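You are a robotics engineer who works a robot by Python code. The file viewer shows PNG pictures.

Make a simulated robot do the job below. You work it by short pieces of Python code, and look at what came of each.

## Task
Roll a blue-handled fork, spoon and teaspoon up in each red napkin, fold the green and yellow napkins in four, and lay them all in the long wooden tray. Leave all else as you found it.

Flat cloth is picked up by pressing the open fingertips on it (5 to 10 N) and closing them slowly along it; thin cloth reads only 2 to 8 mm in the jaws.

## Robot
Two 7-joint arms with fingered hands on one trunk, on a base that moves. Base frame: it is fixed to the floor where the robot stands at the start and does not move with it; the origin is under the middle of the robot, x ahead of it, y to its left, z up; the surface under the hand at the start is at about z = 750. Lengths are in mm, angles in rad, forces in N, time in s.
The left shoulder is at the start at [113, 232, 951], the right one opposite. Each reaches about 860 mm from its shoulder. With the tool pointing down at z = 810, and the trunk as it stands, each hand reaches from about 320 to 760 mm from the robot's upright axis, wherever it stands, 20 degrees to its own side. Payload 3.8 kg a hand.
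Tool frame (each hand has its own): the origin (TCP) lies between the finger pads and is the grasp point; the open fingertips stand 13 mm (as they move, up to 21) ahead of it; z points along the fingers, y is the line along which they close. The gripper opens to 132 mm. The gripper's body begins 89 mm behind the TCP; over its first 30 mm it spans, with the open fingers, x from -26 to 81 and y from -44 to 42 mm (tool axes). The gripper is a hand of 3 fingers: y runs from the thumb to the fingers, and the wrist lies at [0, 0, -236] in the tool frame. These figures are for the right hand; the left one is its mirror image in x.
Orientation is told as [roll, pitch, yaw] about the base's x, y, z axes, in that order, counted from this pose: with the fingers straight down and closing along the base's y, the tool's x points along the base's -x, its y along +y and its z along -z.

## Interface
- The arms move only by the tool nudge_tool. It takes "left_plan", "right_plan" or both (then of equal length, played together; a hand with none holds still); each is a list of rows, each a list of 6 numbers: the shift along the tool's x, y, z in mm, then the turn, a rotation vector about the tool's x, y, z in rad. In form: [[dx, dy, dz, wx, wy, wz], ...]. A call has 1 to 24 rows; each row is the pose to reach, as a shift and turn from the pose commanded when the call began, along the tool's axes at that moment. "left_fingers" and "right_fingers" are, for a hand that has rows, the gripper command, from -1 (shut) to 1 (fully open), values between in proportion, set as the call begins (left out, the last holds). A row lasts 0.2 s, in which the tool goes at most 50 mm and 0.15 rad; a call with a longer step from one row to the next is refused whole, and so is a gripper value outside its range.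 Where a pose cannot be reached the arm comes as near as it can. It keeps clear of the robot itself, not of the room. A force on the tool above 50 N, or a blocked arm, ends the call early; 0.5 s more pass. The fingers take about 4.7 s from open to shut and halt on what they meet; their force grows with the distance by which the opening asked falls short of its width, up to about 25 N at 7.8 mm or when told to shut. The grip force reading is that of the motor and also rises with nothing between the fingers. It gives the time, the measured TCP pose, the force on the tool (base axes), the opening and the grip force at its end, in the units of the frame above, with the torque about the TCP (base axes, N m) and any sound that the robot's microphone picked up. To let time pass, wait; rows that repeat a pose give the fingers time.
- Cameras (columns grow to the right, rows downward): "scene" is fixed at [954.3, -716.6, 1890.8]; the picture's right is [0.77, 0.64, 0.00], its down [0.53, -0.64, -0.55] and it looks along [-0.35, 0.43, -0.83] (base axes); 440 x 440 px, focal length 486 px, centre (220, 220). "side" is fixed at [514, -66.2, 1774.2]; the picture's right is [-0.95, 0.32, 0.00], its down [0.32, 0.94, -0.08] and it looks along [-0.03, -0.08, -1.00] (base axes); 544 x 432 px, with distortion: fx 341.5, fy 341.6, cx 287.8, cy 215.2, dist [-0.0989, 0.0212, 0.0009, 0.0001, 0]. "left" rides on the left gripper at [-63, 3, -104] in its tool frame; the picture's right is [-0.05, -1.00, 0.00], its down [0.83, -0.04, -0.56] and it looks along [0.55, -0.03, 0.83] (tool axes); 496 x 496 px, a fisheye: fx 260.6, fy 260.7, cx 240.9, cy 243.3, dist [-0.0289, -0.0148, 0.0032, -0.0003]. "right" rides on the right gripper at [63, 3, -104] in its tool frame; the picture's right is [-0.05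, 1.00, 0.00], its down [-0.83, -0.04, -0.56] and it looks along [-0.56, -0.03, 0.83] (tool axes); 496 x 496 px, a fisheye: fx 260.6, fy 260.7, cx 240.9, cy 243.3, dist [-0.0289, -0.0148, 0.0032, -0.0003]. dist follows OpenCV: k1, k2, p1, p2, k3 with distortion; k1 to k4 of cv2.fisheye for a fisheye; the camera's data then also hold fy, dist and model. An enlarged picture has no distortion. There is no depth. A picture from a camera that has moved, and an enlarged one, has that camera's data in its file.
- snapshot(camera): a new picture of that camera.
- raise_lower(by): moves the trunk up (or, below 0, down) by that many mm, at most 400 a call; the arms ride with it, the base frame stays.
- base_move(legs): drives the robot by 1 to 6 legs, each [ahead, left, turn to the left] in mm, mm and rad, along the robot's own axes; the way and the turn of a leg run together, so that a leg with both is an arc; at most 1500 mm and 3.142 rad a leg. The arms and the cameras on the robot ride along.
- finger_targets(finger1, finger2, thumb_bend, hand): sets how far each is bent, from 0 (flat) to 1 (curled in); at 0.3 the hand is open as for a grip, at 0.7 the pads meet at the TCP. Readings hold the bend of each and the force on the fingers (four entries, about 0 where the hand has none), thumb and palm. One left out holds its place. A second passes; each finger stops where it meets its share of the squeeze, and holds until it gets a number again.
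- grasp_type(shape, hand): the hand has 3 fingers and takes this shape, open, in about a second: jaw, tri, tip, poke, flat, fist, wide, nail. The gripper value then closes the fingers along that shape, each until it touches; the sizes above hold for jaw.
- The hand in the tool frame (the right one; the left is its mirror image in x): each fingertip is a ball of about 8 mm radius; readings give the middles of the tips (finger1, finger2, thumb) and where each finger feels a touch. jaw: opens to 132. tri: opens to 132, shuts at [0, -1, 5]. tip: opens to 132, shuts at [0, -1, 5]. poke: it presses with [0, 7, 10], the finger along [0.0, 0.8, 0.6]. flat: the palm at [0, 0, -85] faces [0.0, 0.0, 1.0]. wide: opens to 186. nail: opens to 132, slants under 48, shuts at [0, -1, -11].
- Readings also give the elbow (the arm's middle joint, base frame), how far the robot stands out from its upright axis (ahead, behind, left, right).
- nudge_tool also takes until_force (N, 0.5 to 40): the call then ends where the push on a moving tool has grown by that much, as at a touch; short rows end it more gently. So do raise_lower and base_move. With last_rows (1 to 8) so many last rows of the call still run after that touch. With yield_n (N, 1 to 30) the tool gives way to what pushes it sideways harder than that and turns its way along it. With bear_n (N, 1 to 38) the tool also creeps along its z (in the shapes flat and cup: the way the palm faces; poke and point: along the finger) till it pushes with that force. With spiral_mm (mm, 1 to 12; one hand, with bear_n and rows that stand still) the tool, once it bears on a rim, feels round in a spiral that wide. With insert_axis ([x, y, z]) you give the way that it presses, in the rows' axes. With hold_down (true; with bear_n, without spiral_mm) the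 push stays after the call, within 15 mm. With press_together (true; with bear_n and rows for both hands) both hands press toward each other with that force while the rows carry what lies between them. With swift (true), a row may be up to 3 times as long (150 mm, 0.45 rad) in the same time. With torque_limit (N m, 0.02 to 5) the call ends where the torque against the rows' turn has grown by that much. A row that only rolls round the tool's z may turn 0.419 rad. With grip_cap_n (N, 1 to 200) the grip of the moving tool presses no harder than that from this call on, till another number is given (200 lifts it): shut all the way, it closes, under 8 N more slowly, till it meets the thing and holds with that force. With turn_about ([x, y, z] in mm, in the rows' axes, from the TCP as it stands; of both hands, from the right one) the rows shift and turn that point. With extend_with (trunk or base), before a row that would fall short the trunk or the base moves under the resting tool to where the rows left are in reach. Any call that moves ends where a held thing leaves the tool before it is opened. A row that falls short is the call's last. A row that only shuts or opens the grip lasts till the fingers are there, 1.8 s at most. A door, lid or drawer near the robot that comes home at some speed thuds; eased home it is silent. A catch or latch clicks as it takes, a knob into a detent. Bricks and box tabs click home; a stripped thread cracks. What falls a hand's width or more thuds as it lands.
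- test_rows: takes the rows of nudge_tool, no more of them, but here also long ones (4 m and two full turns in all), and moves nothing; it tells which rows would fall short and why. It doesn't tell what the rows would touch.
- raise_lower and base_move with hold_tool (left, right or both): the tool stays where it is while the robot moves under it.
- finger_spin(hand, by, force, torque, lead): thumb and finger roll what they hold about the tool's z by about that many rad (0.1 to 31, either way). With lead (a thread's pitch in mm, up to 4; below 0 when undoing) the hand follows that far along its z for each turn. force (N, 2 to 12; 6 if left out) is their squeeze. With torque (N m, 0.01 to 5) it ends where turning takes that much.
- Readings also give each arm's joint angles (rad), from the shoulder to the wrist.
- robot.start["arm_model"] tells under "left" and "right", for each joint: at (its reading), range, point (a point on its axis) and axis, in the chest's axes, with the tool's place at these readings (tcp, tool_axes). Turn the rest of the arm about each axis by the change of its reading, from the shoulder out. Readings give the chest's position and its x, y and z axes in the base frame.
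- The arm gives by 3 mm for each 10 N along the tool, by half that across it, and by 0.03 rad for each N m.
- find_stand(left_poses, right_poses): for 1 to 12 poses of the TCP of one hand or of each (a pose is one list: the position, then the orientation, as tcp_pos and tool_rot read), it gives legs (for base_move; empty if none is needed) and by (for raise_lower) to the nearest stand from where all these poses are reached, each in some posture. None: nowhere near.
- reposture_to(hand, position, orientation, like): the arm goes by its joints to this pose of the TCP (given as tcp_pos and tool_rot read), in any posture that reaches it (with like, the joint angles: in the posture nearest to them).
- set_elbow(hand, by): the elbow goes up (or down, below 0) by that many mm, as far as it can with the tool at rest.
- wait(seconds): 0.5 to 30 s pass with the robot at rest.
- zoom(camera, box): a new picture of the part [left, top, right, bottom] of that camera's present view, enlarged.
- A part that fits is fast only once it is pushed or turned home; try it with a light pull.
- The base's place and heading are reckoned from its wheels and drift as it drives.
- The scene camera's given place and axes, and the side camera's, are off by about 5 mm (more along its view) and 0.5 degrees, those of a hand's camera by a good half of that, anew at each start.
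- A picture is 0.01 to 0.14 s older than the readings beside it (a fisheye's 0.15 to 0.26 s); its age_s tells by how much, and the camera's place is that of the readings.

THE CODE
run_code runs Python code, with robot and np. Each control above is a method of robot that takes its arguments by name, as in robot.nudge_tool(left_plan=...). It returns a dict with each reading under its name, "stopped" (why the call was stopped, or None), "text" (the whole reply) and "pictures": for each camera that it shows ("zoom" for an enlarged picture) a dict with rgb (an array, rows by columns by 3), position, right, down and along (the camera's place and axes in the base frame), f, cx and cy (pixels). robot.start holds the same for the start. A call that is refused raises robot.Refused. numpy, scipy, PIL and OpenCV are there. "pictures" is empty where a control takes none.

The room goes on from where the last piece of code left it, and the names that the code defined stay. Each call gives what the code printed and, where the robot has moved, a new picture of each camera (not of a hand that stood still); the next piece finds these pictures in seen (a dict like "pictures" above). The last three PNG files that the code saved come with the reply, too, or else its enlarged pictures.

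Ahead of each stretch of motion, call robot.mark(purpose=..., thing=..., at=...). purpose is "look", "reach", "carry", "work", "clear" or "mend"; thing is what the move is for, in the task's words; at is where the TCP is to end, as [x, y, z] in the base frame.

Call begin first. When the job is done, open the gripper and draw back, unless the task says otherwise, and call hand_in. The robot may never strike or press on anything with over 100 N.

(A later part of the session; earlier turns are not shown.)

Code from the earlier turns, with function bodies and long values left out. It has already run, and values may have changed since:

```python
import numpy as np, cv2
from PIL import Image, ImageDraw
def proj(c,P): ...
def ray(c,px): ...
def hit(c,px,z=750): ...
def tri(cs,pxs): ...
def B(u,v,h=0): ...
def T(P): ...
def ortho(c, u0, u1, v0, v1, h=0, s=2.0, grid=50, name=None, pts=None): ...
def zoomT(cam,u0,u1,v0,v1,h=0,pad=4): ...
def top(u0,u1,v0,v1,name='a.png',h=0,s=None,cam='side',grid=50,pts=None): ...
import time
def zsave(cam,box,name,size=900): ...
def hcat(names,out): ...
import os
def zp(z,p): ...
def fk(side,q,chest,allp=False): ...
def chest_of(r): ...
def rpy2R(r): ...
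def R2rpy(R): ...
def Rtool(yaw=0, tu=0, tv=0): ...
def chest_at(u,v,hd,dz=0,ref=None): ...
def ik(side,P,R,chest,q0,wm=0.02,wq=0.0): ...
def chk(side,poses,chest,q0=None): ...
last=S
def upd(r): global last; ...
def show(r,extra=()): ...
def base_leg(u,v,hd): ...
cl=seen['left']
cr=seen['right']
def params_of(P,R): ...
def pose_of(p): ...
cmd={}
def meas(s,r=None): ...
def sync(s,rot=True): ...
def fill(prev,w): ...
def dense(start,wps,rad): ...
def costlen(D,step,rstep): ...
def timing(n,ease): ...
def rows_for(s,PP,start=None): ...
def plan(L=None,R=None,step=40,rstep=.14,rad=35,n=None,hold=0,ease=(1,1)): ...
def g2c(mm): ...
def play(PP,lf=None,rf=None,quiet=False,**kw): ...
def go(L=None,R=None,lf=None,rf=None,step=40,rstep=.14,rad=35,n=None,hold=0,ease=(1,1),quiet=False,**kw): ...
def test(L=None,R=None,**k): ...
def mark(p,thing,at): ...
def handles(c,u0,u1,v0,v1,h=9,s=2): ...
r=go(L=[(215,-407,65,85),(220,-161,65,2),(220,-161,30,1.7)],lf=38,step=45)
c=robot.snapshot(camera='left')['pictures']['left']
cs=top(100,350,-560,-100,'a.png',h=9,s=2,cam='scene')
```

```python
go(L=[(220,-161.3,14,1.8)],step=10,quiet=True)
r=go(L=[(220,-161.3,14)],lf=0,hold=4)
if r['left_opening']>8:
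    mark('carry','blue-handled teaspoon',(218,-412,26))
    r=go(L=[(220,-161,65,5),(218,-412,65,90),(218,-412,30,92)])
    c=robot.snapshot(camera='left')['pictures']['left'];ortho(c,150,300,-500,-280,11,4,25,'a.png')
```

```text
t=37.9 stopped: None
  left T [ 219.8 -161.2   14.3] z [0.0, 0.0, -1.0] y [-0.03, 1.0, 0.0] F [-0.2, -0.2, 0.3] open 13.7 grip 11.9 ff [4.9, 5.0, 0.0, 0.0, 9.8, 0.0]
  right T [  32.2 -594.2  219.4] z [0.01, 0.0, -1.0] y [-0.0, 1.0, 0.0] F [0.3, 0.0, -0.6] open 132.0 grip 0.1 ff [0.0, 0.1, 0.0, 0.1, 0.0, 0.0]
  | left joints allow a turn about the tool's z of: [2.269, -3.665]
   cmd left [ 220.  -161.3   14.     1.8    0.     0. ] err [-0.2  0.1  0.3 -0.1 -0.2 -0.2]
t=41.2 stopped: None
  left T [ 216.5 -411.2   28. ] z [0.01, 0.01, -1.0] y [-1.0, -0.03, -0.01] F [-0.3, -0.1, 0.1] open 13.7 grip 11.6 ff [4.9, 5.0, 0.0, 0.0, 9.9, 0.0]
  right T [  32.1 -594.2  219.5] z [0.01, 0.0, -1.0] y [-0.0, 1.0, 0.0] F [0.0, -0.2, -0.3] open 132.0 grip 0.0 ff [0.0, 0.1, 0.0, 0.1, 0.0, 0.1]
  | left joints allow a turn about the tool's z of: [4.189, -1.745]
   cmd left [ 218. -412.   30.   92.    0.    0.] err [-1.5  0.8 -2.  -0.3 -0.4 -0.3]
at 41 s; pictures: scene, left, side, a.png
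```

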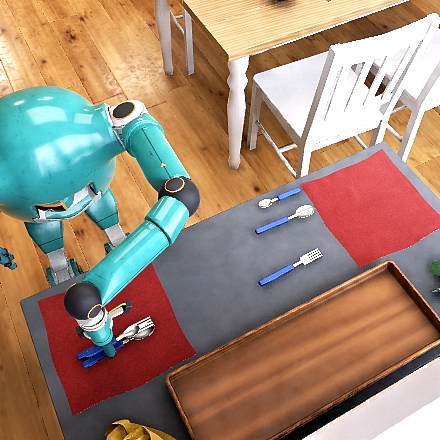

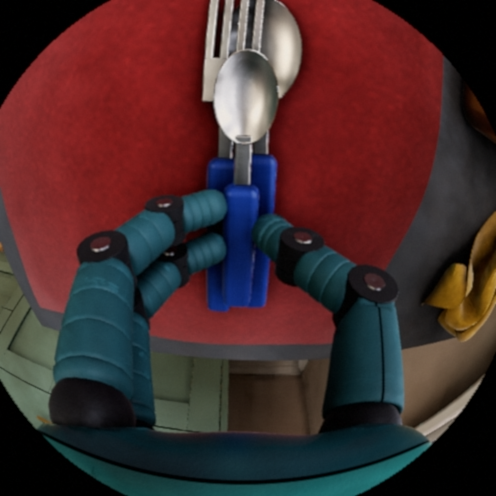

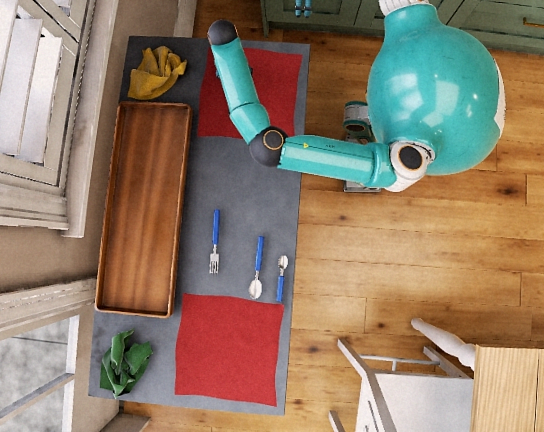

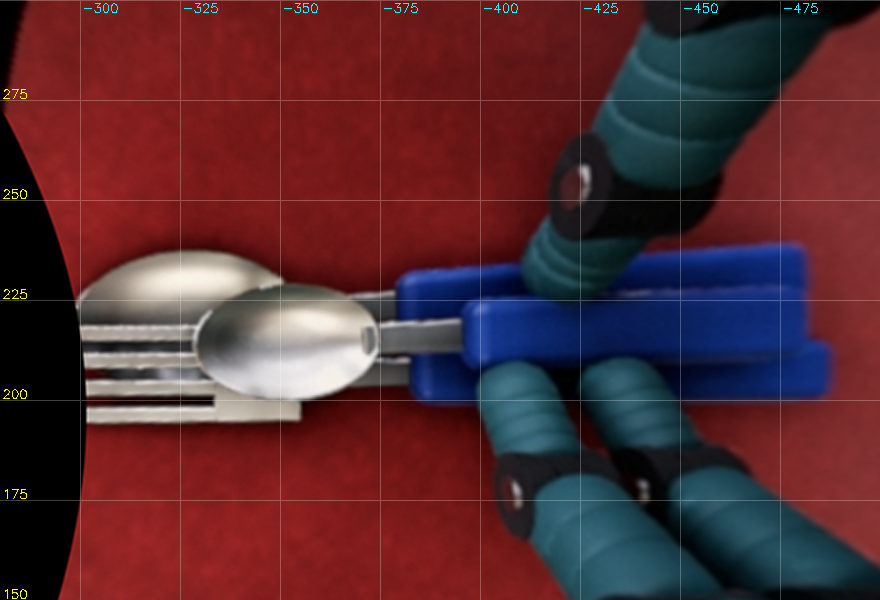

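```python
def toolhit(c,side,px,x=0,r=None):
    r=r or last;P=np.array(r[side+'_tcp_pos']);R=rpy2R(r[side+'_tool_rot'])
    o=R.T@(c['position']-P);d=R.T@ray(c,px);return o+d*(x-o[0])/d[0]
print('open 39: thumb tip',toolhit(c,'left',(298,232),0),'j1',toolhit(c,'left',(330,243),-10),'j2',toolhit(c,'left',(393,289),-12))
print('finger tip',toolhit(c,'left',(182,205),-12),'j1',toolhit(c,'left',(135,205),-22),'j2',toolhit(c,'left',(80,250),-23))
print('open 13: thumb',toolhit(c,'left',(268,230),0),toolhit(c,'left',(302,238),-10),toolhit(c,'left',(372,282),-12))
z1=zsave('scene',[130,340,230,440],'a.png');z2=zsave('side',[95,75,215,170],'b.png')
```

```text
open 39: thumb tip [  0.  -27.5   0.1] j1 [-10.  -34.2 -23.9] j2 [-12.  -48.6 -52.4]
finger tip [-12.   26.4  -1.3] j1 [-22.   39.5 -22.6] j2 [-23.   46.  -53.2]
open 13: thumb [  0.  -13.    0.5] [-10.  -23.3 -21.3] [-12.  -41.6 -48.8]
at 41 s; pictures: a.png, b.png
```

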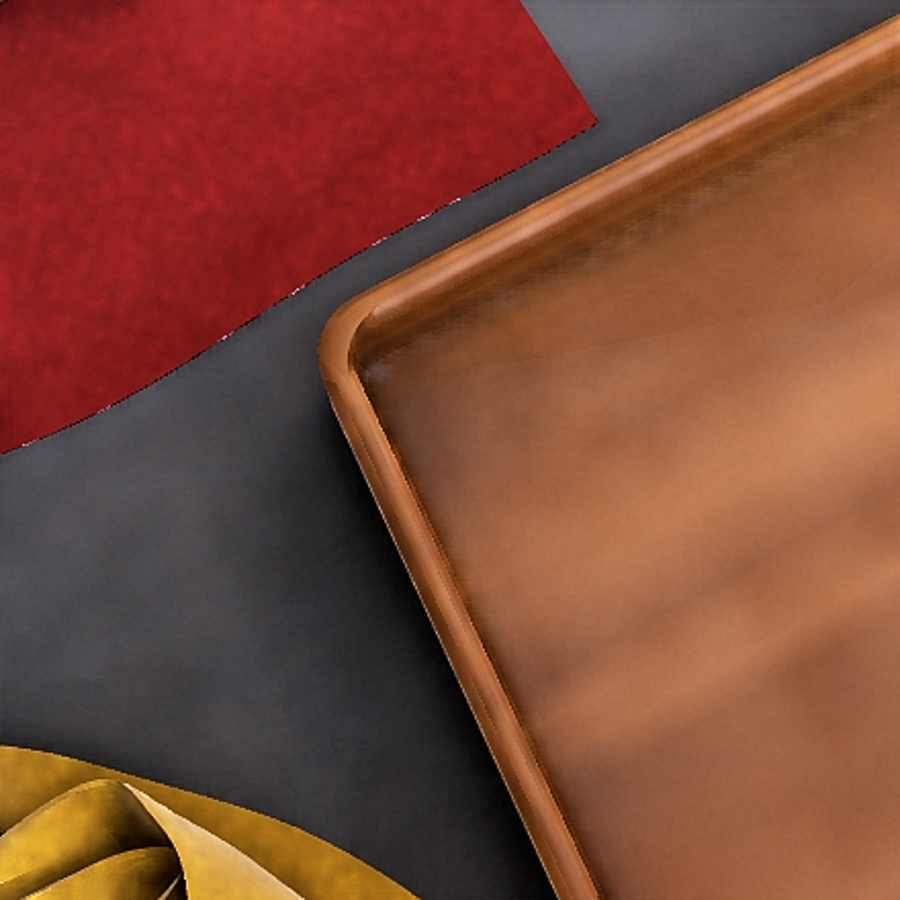

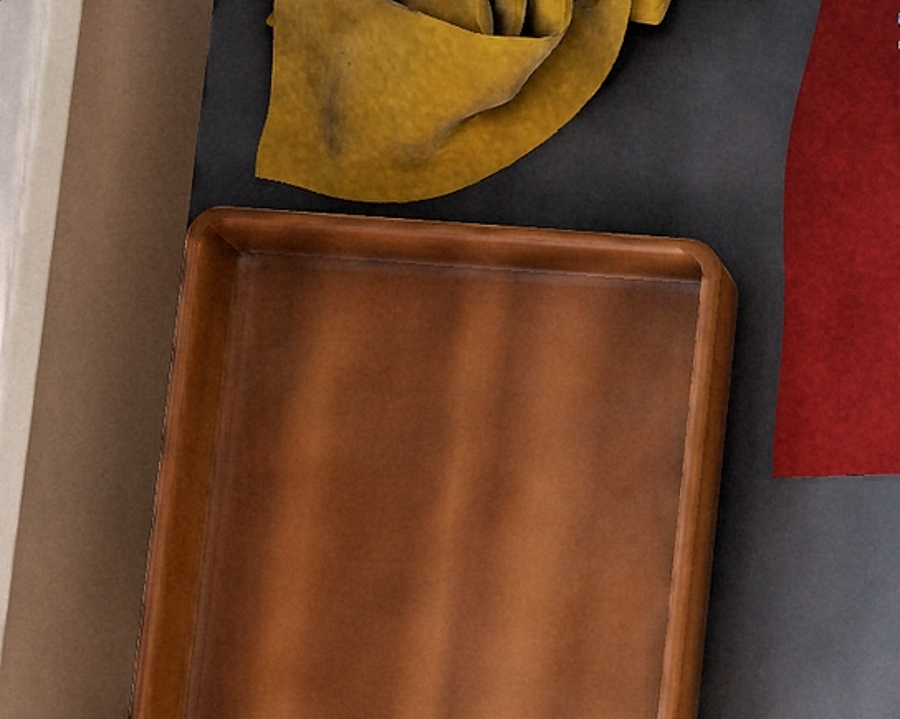

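```python
go(L=[(218.5,-412,27.3)],n=1,quiet=True)
mark('clear','blue-handled teaspoon',(218,-412,65))
go(L=[(218.5,-412,27.3)],lf=28,hold=1,quiet=True)
Lw=[(218,-412,70,90),(292,-316,70,90),(292,-316,40)];Rw=[(200,-560,160,50),(292,-462,90,90),(292,-462,40)]
test(L=Lw,R=Rw)
mark('reach','far hem of the right red napkin',(292,-389,15))
r=go(L=Lw,R=Rw,lf=50,rf=50,n=16);print(r['left_joint angles'],r['right_joint angles'])
def hands_top(u0,u1,v0,v1,h=2,s=3,grid=25,name='a.png'):
    global cl,cr
    cl=robot.snapshot(camera='left')['pictures']['left'];cr=robot.snapshot(camera='right')['pictures']['right']
    ortho(cl,u0,u1,v0,v1,h,s,grid,'t1.png');ortho(cr,u0,u1,v0,v1,h,s,grid,'t2.png')
    a=np.array(Image.open('t1.png'));b=np.array(Image.open('t2.png'));os.remove('t1.png');os.remove('t2.png')
    Image.fromarray(np.vstack([a,b])).save(name)
hands_top(170,380,-570,-210,s=2.5)
```

```text
N 14 every row is in reach
left fingertips at the last pose, as now bent (base frame): [[598.0, -505.0, 784.0], [588.0, -527.0, 784.0], [634.0, -533.0, 786.0]]
right fingertips at the last pose, as now bent (base frame): [[486.0, -644.0, 787.0], [495.0, -622.0, 787.0], [628.0, -692.0, 789.0]]
t=46.6 stopped: None
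  left T [ 291.4 -316.4   39.2] z [0.01, 0.0, -1.0] y [-1.0, 0.0, -0.0] F [-0.4, -0.4, 0.2] open 50.2 grip 0.0 ff [0.1, 0.0, 0.1, 0.0, 0.0, 0.0]
  right T [ 294.1 -464.    42.3] z [0.01, 0.0, -1.0] y [-1.0, 0.01, -0.01] F [0.3, 0.1, -0.4] open 49.9 grip 0.1 ff [0.0, 0.0, 0.1, 0.0, 0.0, 0.0]
  | left joints allow a turn about the tool's z of: [3.84, -2.094]
  | right joints allow a turn about the tool's z of: [5.411, -0.698]
   cmd left [ 292. -316.   40.   90.    0.    0.] err [-0.6 -0.4 -0.8 -0.1 -0.3 -0.3]
   cmd right [ 292. -462.   40.   90.    0.    0.] err [ 2.1 -2.   2.3 -0.4 -0.3 -0.3]
[2.351, 0.707, -1.475, 1.093, -1.358, 1.599, 0.885] [2.297, 0.822, -1.396, 1.173, 1.737, -1.632, -2.264]
at 47 s; pictures: scene, right, left, side, a.png
```

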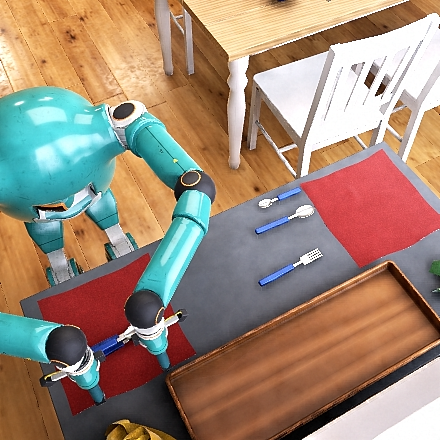

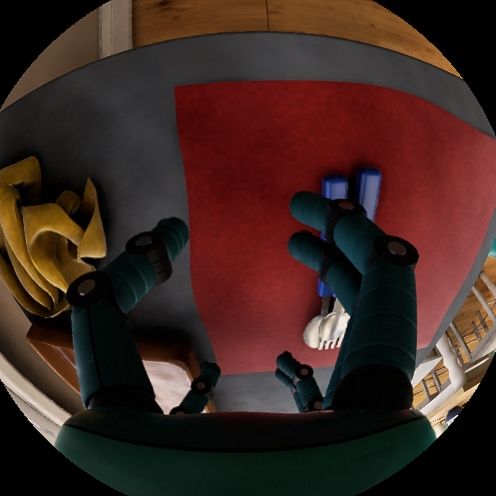

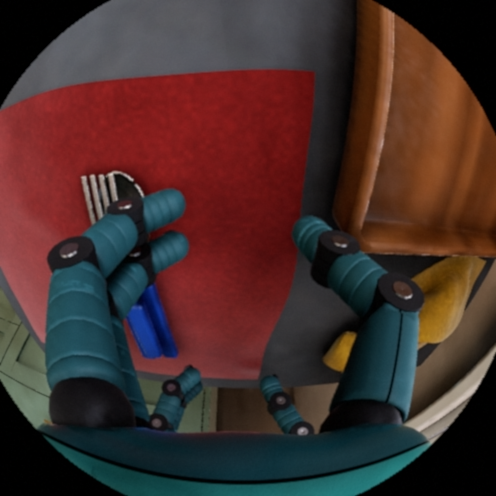

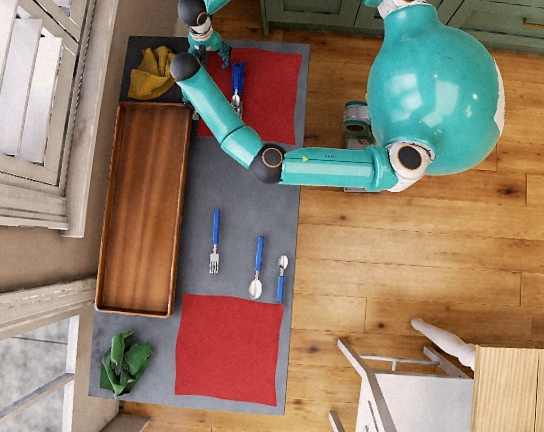

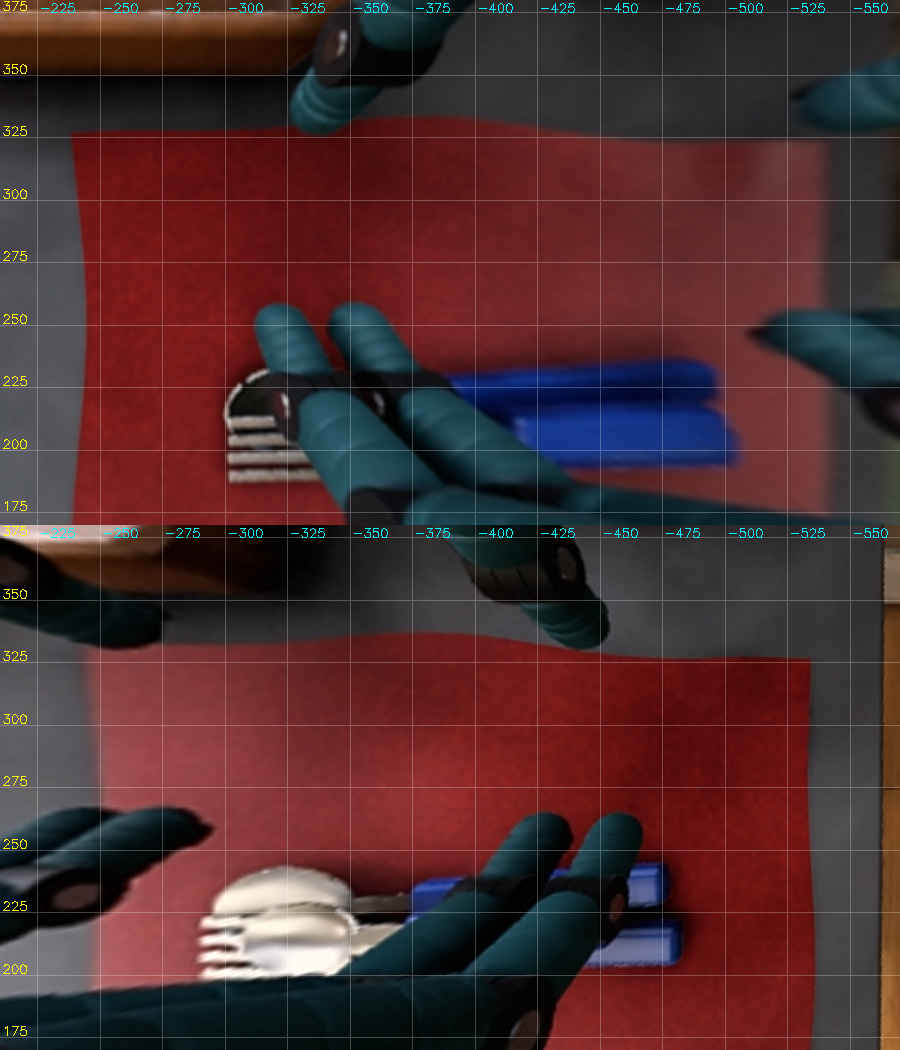

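```python
go(L=[(288.5,-316,18,90,1.5)],R=[(284,-462,15.5,90,1.5)],step=10,quiet=True)
r=go(L=[cmd['left']],R=[cmd['right']],hold=4,bear_n=7)
```

```text
t=49.3 stopped: None
  left T [ 287.5 -316.1   13.5] z [-0.01, 0.01, -1.0] y [-1.0, -0.0, 0.01] F [0.6, 0.8, 7.5] open 50.2 grip 0.0 ff [0.1, 0.0, 0.0, 0.1, 5.9, 0.0]
  right T [ 286.4 -464.    13.8] z [-0.01, 0.01, -1.0] y [-1.0, 0.01, 0.01] F [0.0, -1.1, 7.8] open 50.4 grip 0.0 ff [0.1, 0.1, 0.0, 0.0, 0.0, 0.0]
  | left joints allow a turn about the tool's z of: [3.84, -2.094]
  | right joints allow a turn about the tool's z of: [5.236, -0.698]
   cmd left [ 287.5 -316.1   11.2   90.     1.5    0. ] err [ 0.   0.   2.2  0.  -0.9 -0.4]
   cmd right [ 286.4 -464.    11.5   90.     1.5    0. ] err [ 0.   0.   2.3 -0.6 -0.9 -0.3]
at 49 s; pictures: scene, right, left, side
```

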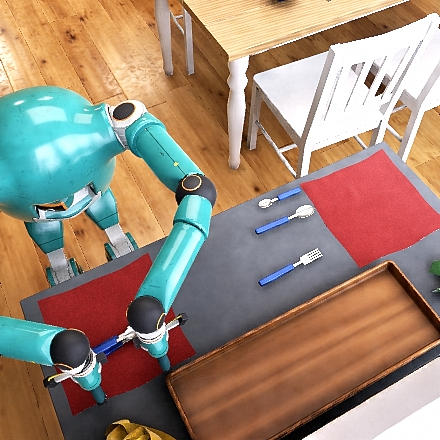

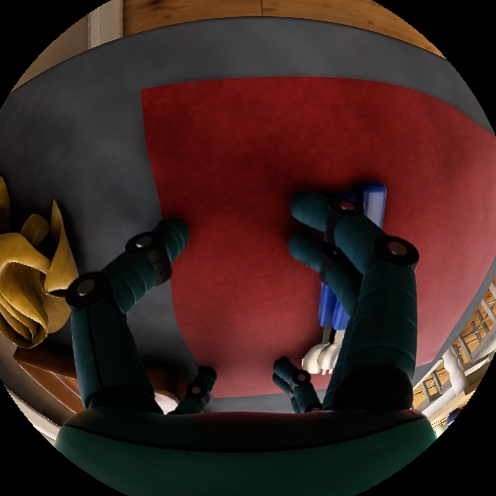

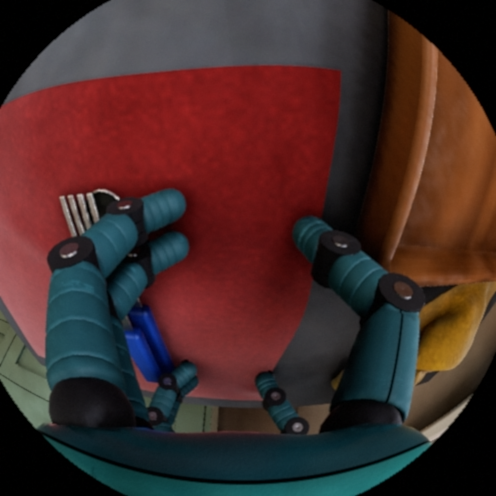

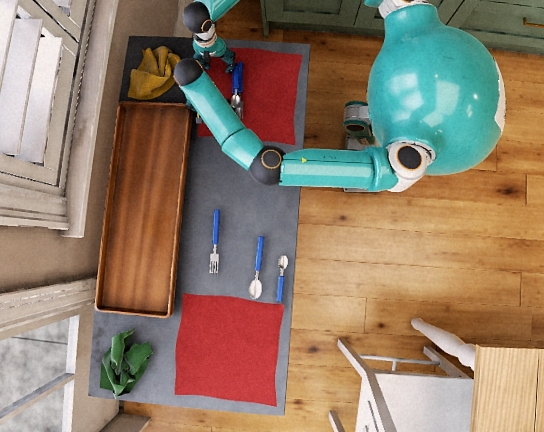

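```python
mark('work','far hem of the right red napkin',(287,-389,13))
t0=time.time()
r=go(L=[cmd['left']],R=[cmd['right']],hold=9,bear_n=7,lf=0,rf=0,grip_cap_n=20);print(time.time()-t0,r['left_fingertips'],r['right_fingertips'])
```

```text
t=54.4 stopped: None
  left T [ 287.  -317.3   14.6] z [-0.01, 0.01, -1.0] y [-1.0, 0.0, 0.01] F [-0.7, -0.8, 6.3] open 0.0 grip 20.3 ff [0.0, 0.1, 0.0, 0.0, 0.0, 0.0]
  right T [ 285.3 -461.7   13.6] z [-0.02, 0.01, -1.0] y [-1.0, 0.01, 0.02] F [0.7, 1.6, 7.8] open 0.0 grip 20.3 ff [0.0, 0.0, 0.0, 0.0, 0.0, 0.0]
  | left joints allow a turn about the tool's z of: [3.84, -2.094]
  | right joints allow a turn about the tool's z of: [5.236, -0.698]
   cmd left [ 287.  -317.3   12.7   90.     1.5    0. ] err [ 0.   0.   1.9 -0.1 -0.7 -0.3]
   cmd right [ 285.3 -461.7   11.3   90.     1.5    0. ] err [ 0.   0.   2.3 -0.4 -0.5 -0.4]
45.09022331237793 [[-11.2, 0.9, 4.8], [11.7, 3.2, 6.5], [0.5, -9.4, 3.7]] [[12.5, 1.0, 3.0], [-12.0, 0.3, 4.1], [-0.8, -8.7, 2.5]]
at 54 s; pictures: scene, right, left, side
```

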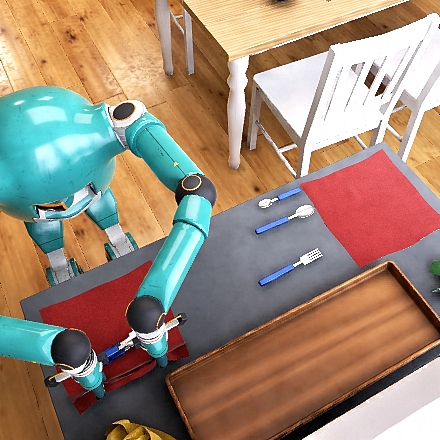

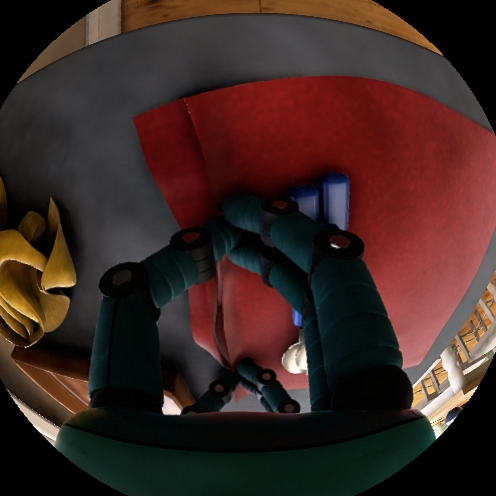

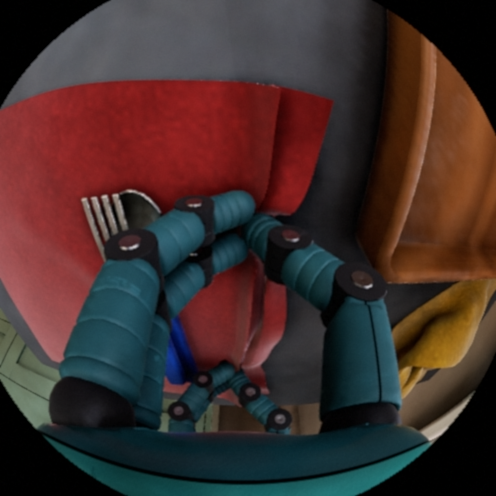

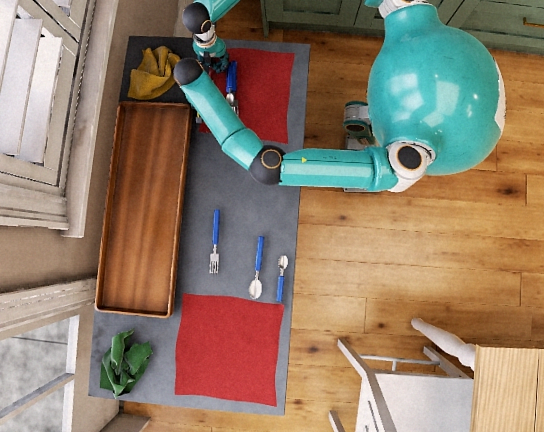

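```python
zsave('left',[170,60,370,260],'b.png',800);top(0,380,-570,-200,'c.png',cam='scene',grid=25);hands_top(170,380,-570,-210,s=2.5)
```

```text
at 54 s; pictures: b.png, c.png, a.png
```

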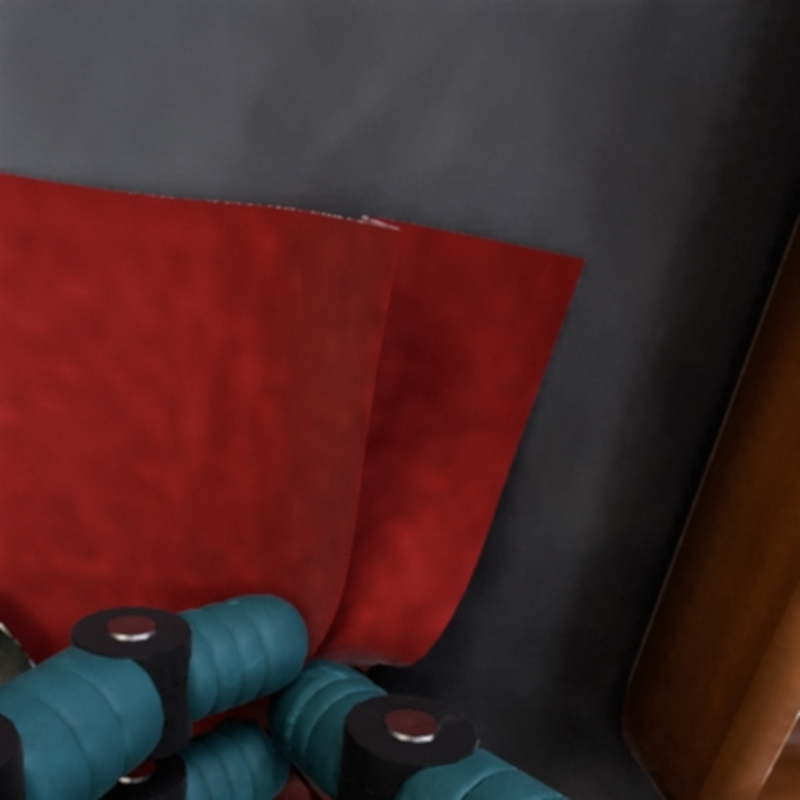

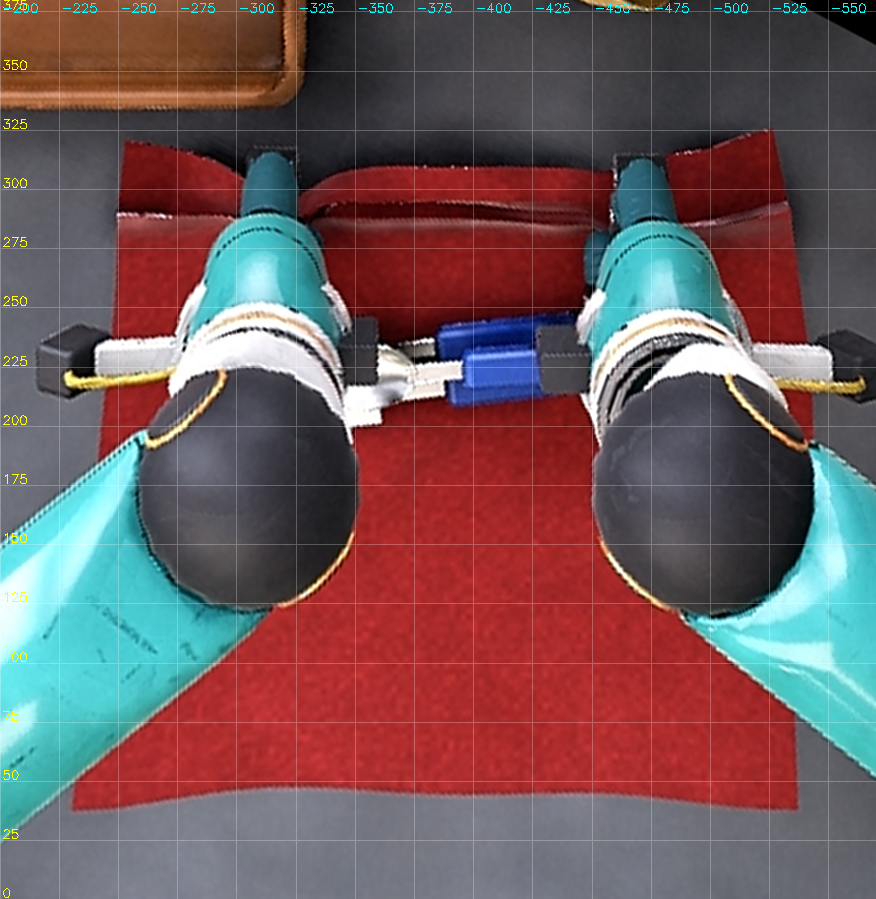

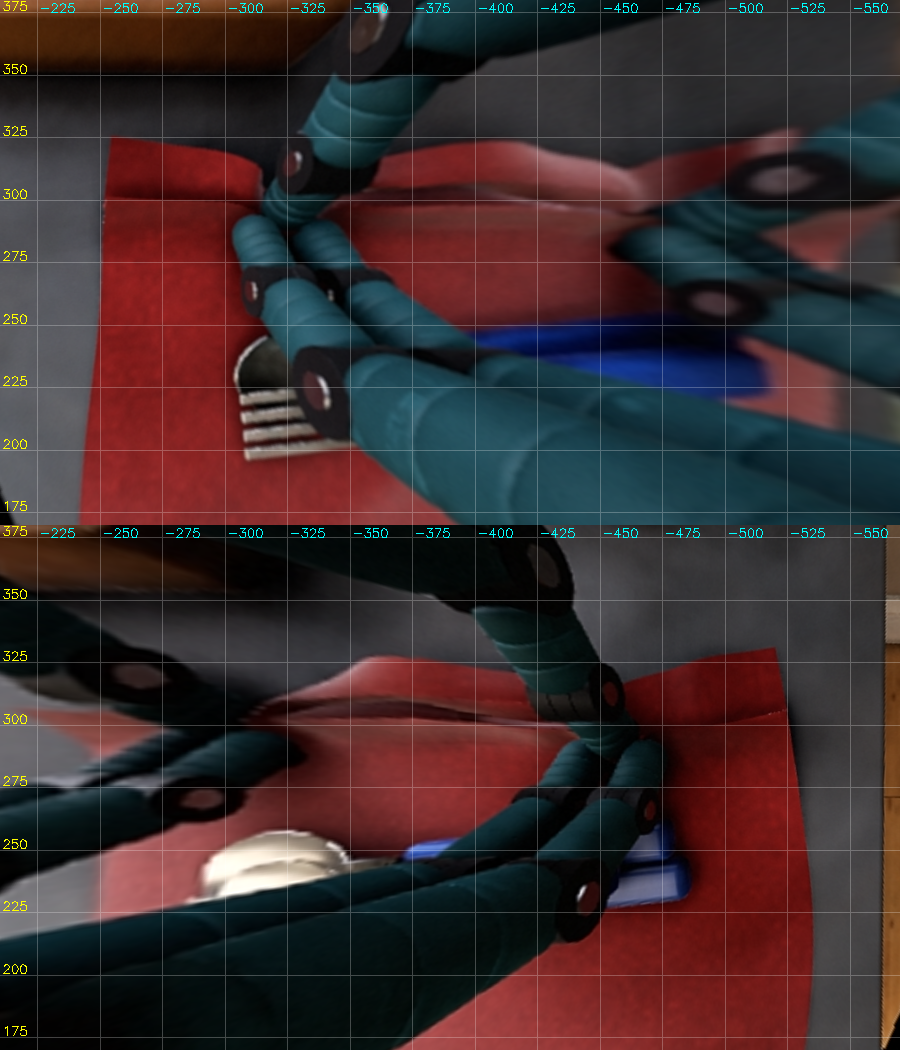

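```python
mark('work','right red napkin: turn the hem over the cutlery',(250,-389,52))
t0=time.time()
r=go(L=[(284,-317,38,90,0),(255,-317,54)],R=[(282,-462,36,90,0),(253,-462,52)],step=12,rad=20);print(time.time()-t0)
top(0,380,-570,-200,'c.png',cam='scene',grid=25);
```

```text
t=56.2 stopped: None
  left T [ 255.3 -317.6   51.3] z [0.0, 0.0, -1.0] y [-1.0, 0.01, 0.0] F [-1.8, -3.9, 0.0] open 0.0 grip 19.7 ff [0.0, 0.1, 0.0, 0.1, 0.1, 0.0]
  right T [ 253.3 -462.6   49.3] z [0.01, 0.01, -1.0] y [-1.0, 0.01, -0.01] F [1.9, 3.4, -0.9] open 0.0 grip 20.2 ff [0.0, 0.1, 0.1, 0.1, 0.0, 0.1]
  | left joints allow a turn about the tool's z of: [4.014, -2.094]
  | right joints allow a turn about the tool's z of: [5.236, -0.873]
   cmd left [ 255. -317.   54.   90.    0.    0.] err [ 0.3 -0.6 -2.7 -0.4 -0.  -0.3]
   cmd right [ 253. -462.   52.   90.    0.    0.] err [ 0.3 -0.6 -2.7 -0.3 -0.5 -0.6]
16.2380211353302
at 56 s; pictures: scene, right, left, side, c.png
```

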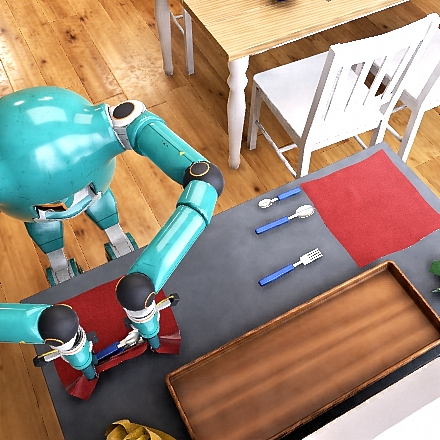

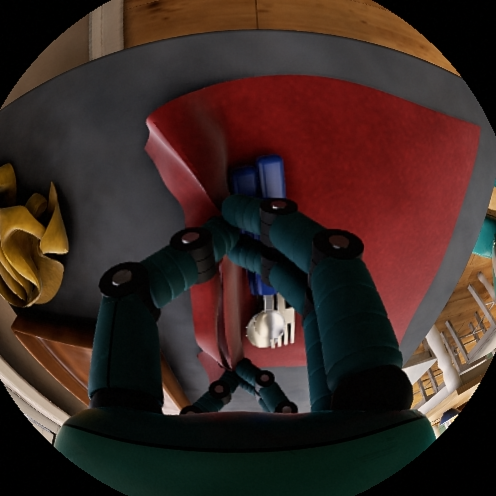

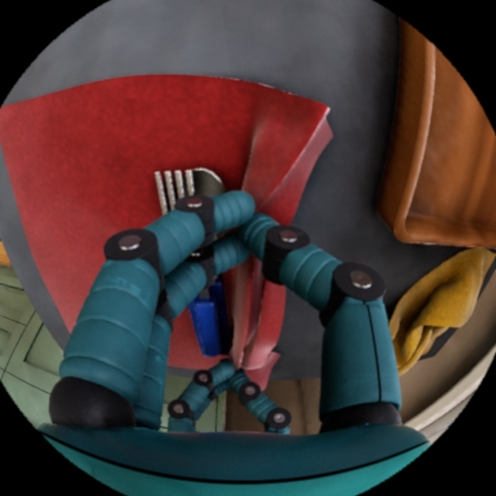

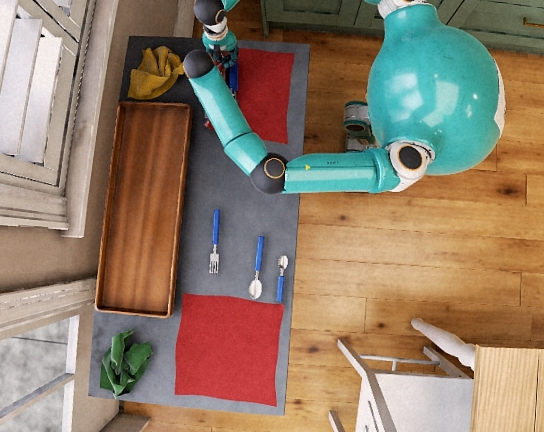

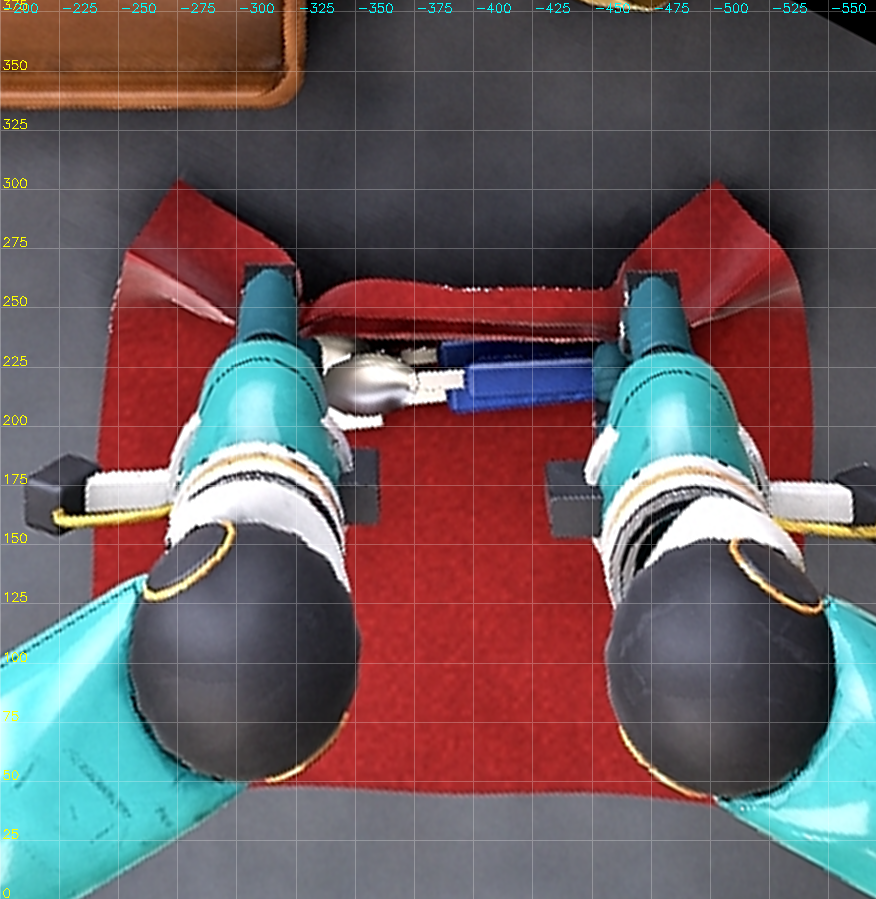

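```python
mark('work','right red napkin: turn the hem over the cutlery',(205,-389,72))
r=go(L=[(240,-318,80,90,-5),(205,-318,72,90,-15)],R=[(238,-461,78,90,-5),(203,-461,70,90,-15)],step=12,rad=20)
top(0,380,-570,-200,'c.png',cam='scene',grid=25);
```

```text
t=58.3 stopped: None
  left T [ 205.1 -317.9   69.1] z [0.26, 0.0, -0.97] y [-0.97, 0.0, -0.26] F [-1.4, -2.5, 0.4] open 0.0 grip 20.3 ff [0.1, 0.0, 0.0, 0.1, 0.1, 0.0]
  right T [ 203.5 -461.4   67.3] z [0.26, 0.0, -0.96] y [-0.96, 0.0, -0.26] F [1.3, 2.0, -0.5] open 0.0 grip 20.3 ff [0.0, 0.0, 0.0, 0.1, 0.1, 0.0]
  | left joints allow a turn about the tool's z of: [4.363, -1.571]
  | right joints allow a turn about the tool's z of: [4.712, -1.222]
   cmd left [ 205. -318.   72.   90.  -15.    0.] err [ 0.1  0.1 -2.9 -0.2 -0.1 -0.2]
   cmd right [ 203. -461.   70.   90.  -15.    0.] err [ 0.5 -0.4 -2.7 -0.3 -0.3 -0.2]
at 58 s; pictures: scene, right, left, side, c.png
```

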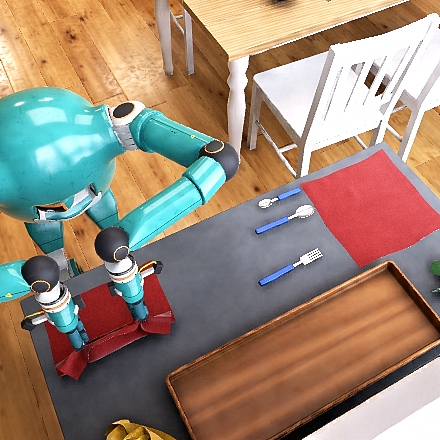

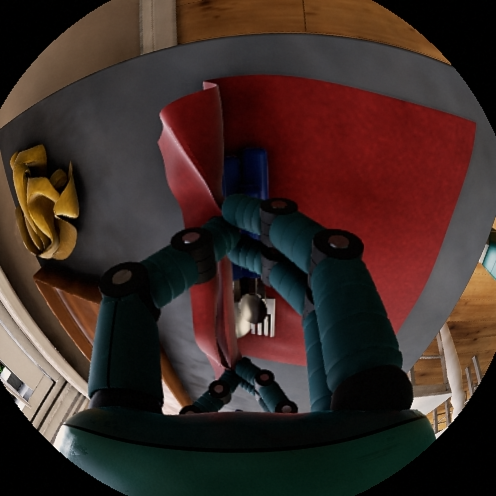

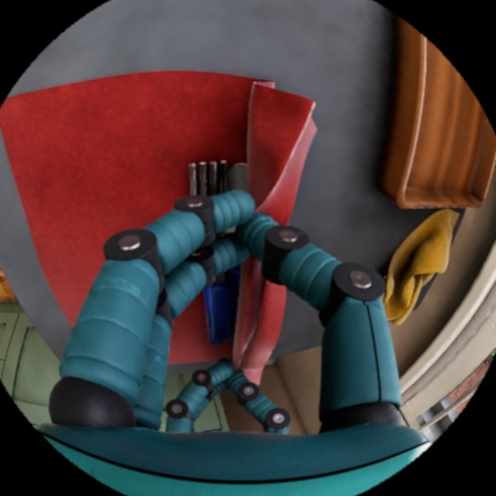

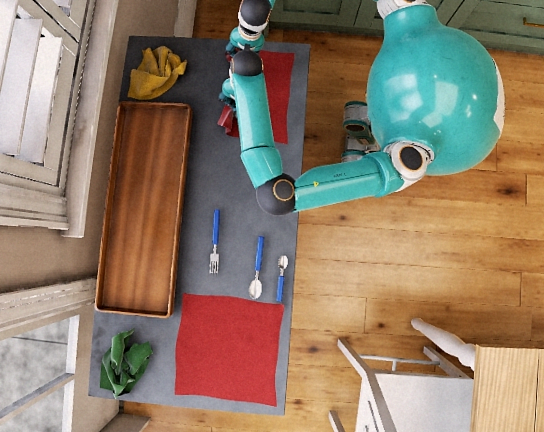

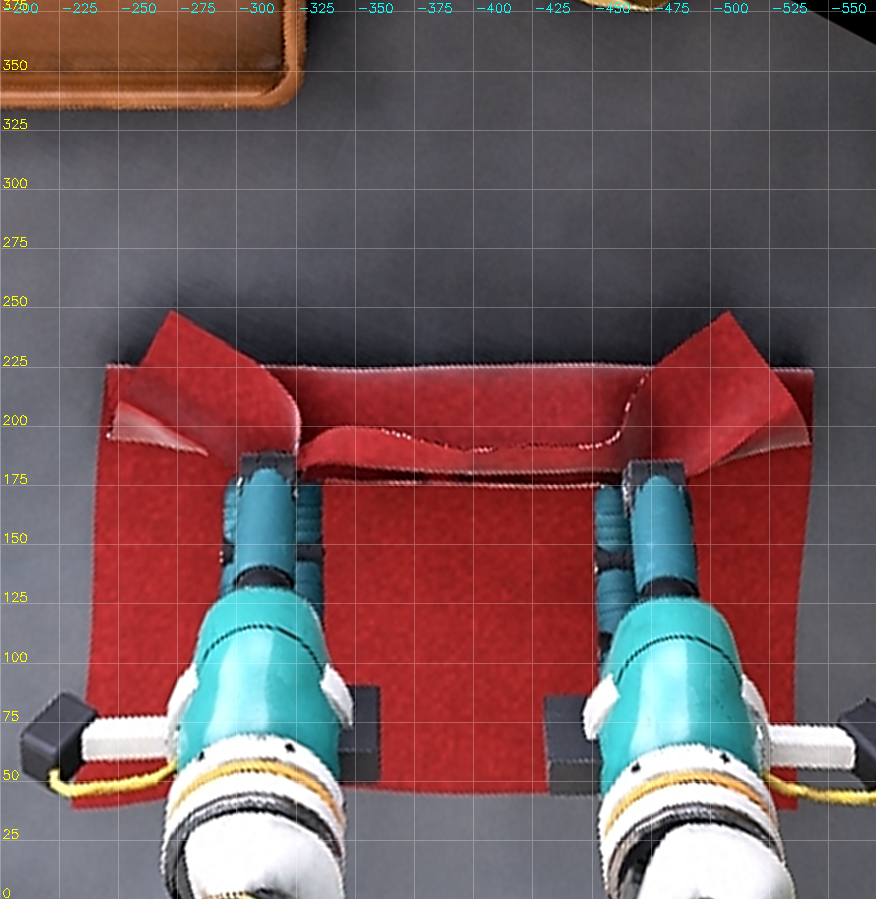

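```python
mark('work','right red napkin: turn the hem over the cutlery',(165,-389,22))
r=go(L=[(172,-318,55,90,-22),(163,-318,23,90,-28)],R=[(170,-461,53,90,-22),(161,-461,22,90,-28)],step=12,rad=20)
top(0,380,-570,-200,'c.png',cam='scene',grid=25);hands_top(90,290,-570,-210,h=10,s=2.5)
```

```text
t=60.3 stopped: None
  left T [ 163.6 -317.8   20.6] z [0.47, 0.0, -0.88] y [-0.88, 0.01, -0.47] F [-1.6, -3.2, 2.0] open 0.0 grip 20.1 ff [0.0, 0.0, 0.0, 0.0, 0.0, 0.1]
  right T [ 161.2 -460.3   19.6] z [0.47, 0.0, -0.88] y [-0.88, 0.01, -0.47] F [1.7, 2.9, -0.6] open 0.0 grip 20.0 ff [0.0, 0.1, 0.0, 0.0, 0.0, 0.0]
  | left joints allow a turn about the tool's z of: [4.887, -1.222]
  | right joints allow a turn about the tool's z of: [4.538, -1.571]
   cmd left [ 163. -318.   23.   90.  -28.    0.] err [ 0.6  0.2 -2.4 -0.6 -0.1 -0.1]
   cmd right [ 161. -461.   22.   90.  -28.    0.] err [ 0.2  0.7 -2.4 -0.5 -0.2 -0.1]
at 61 s; pictures: scene, right, left, side, c.png, a.png
```

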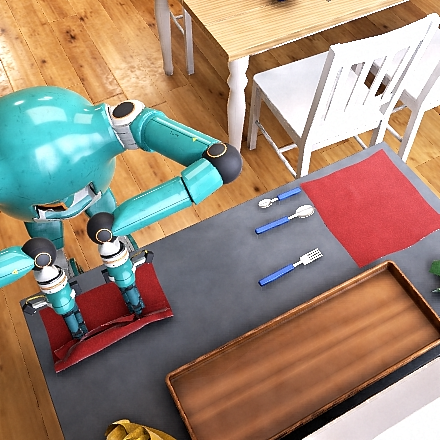

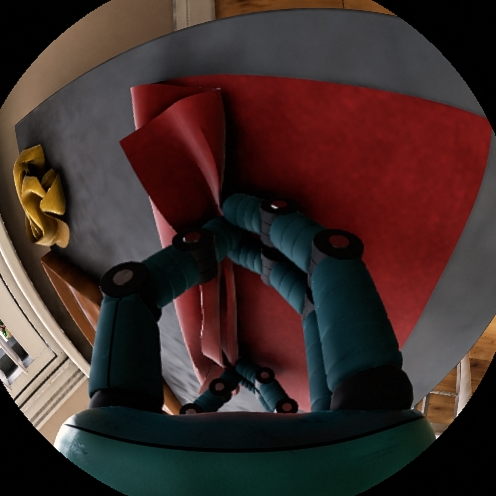

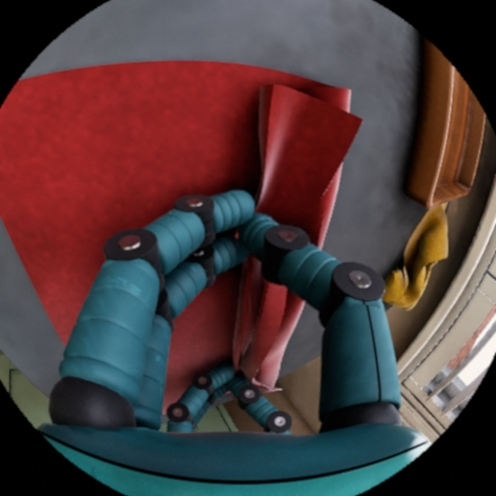

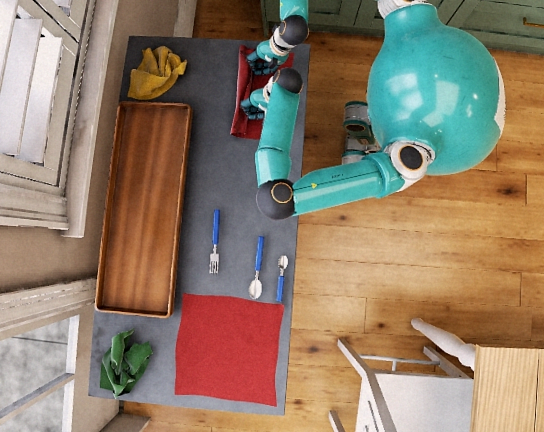

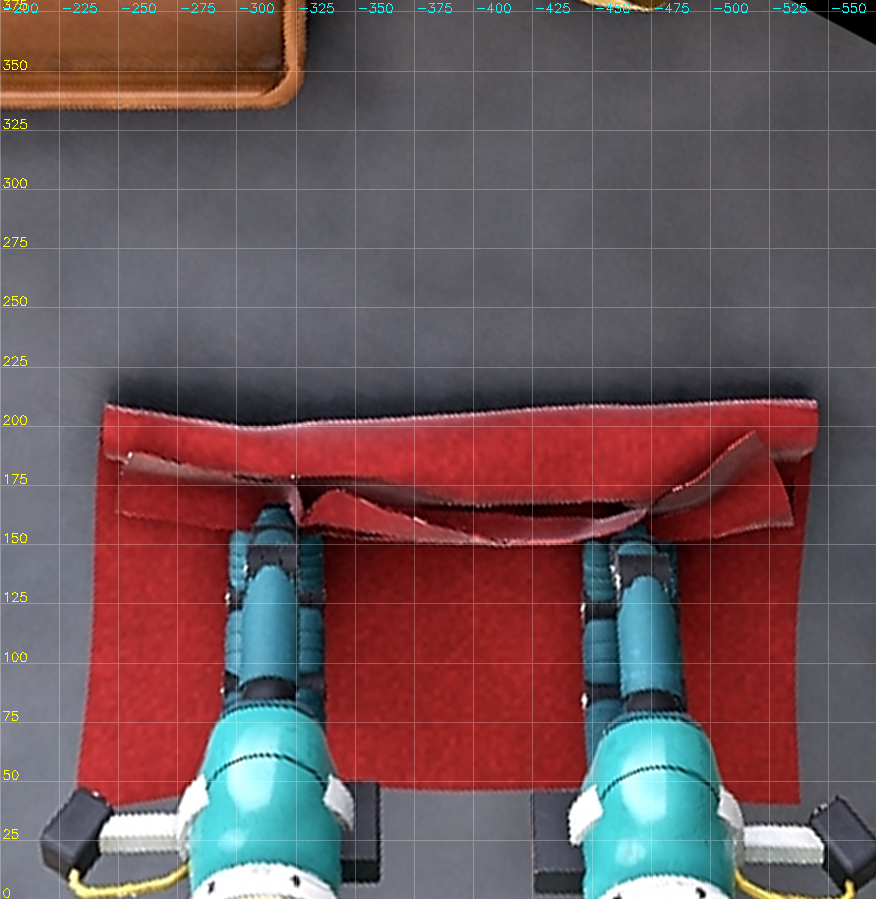

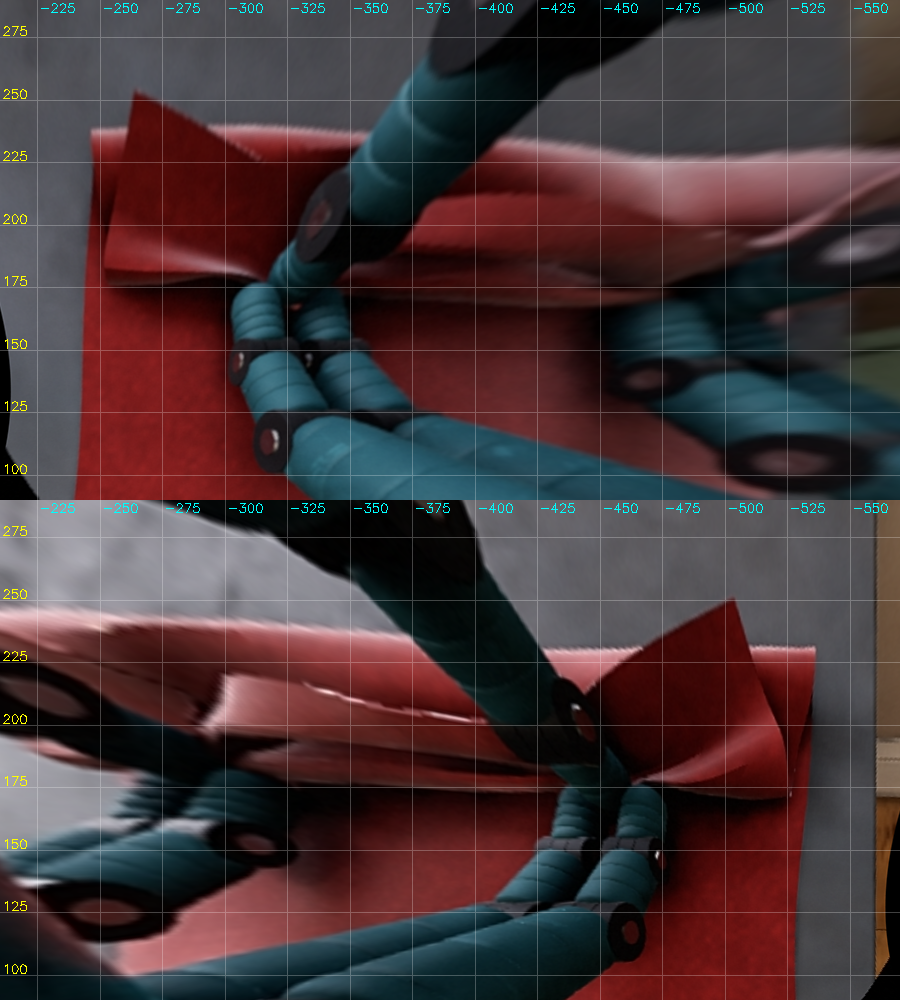

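```python
mark('clear','right red napkin',(185,-389,80))
go(L=[(156,-318,23)],R=[(154,-461,22)],lf=22,rf=22,n=3,hold=1,quiet=True)
r=go(L=[(150,-318,55,90,-20),(195,-322,85,90,5)],R=[(148,-461,55,90,-20),(193,-455,85,90,5)],lf=66,rf=66,step=18,rad=25)
top(0,380,-570,-200,'c.png',cam='scene',grid=25);hands_top(90,290,-570,-210,h=10,s=2.5)
```

```text
t=64.0 stopped: None
  left T [ 194.5 -320.5   82.8] z [-0.08, 0.01, -1.0] y [-1.0, 0.0, 0.08] F [-0.2, -0.1, 0.1] open 66.5 grip 0.1 ff [0.0, 0.0, 0.1, 0.0, 0.1, 0.1]
  right T [ 192.7 -456.8   82.3] z [-0.08, 0.01, -1.0] y [-1.0, 0.0, 0.08] F [0.1, -0.1, -0.8] open 66.5 grip 0.0 ff [0.1, 0.0, 0.0, 0.0, 0.1, 0.1]
  | left joints allow a turn about the tool's z of: [4.189, -1.92]
  | right joints allow a turn about the tool's z of: [5.236, -1.047]
   cmd left [ 195. -322.   85.   90.    5.    0.] err [-0.5  1.5 -2.2 -0.1 -0.2 -0.3]
   cmd right [ 193. -455.   85.   90.    5.    0.] err [-0.3 -1.8 -2.7 -0.3 -0.3 -0.4]
at 64 s; pictures: scene, right, left, side, c.png, a.png
```

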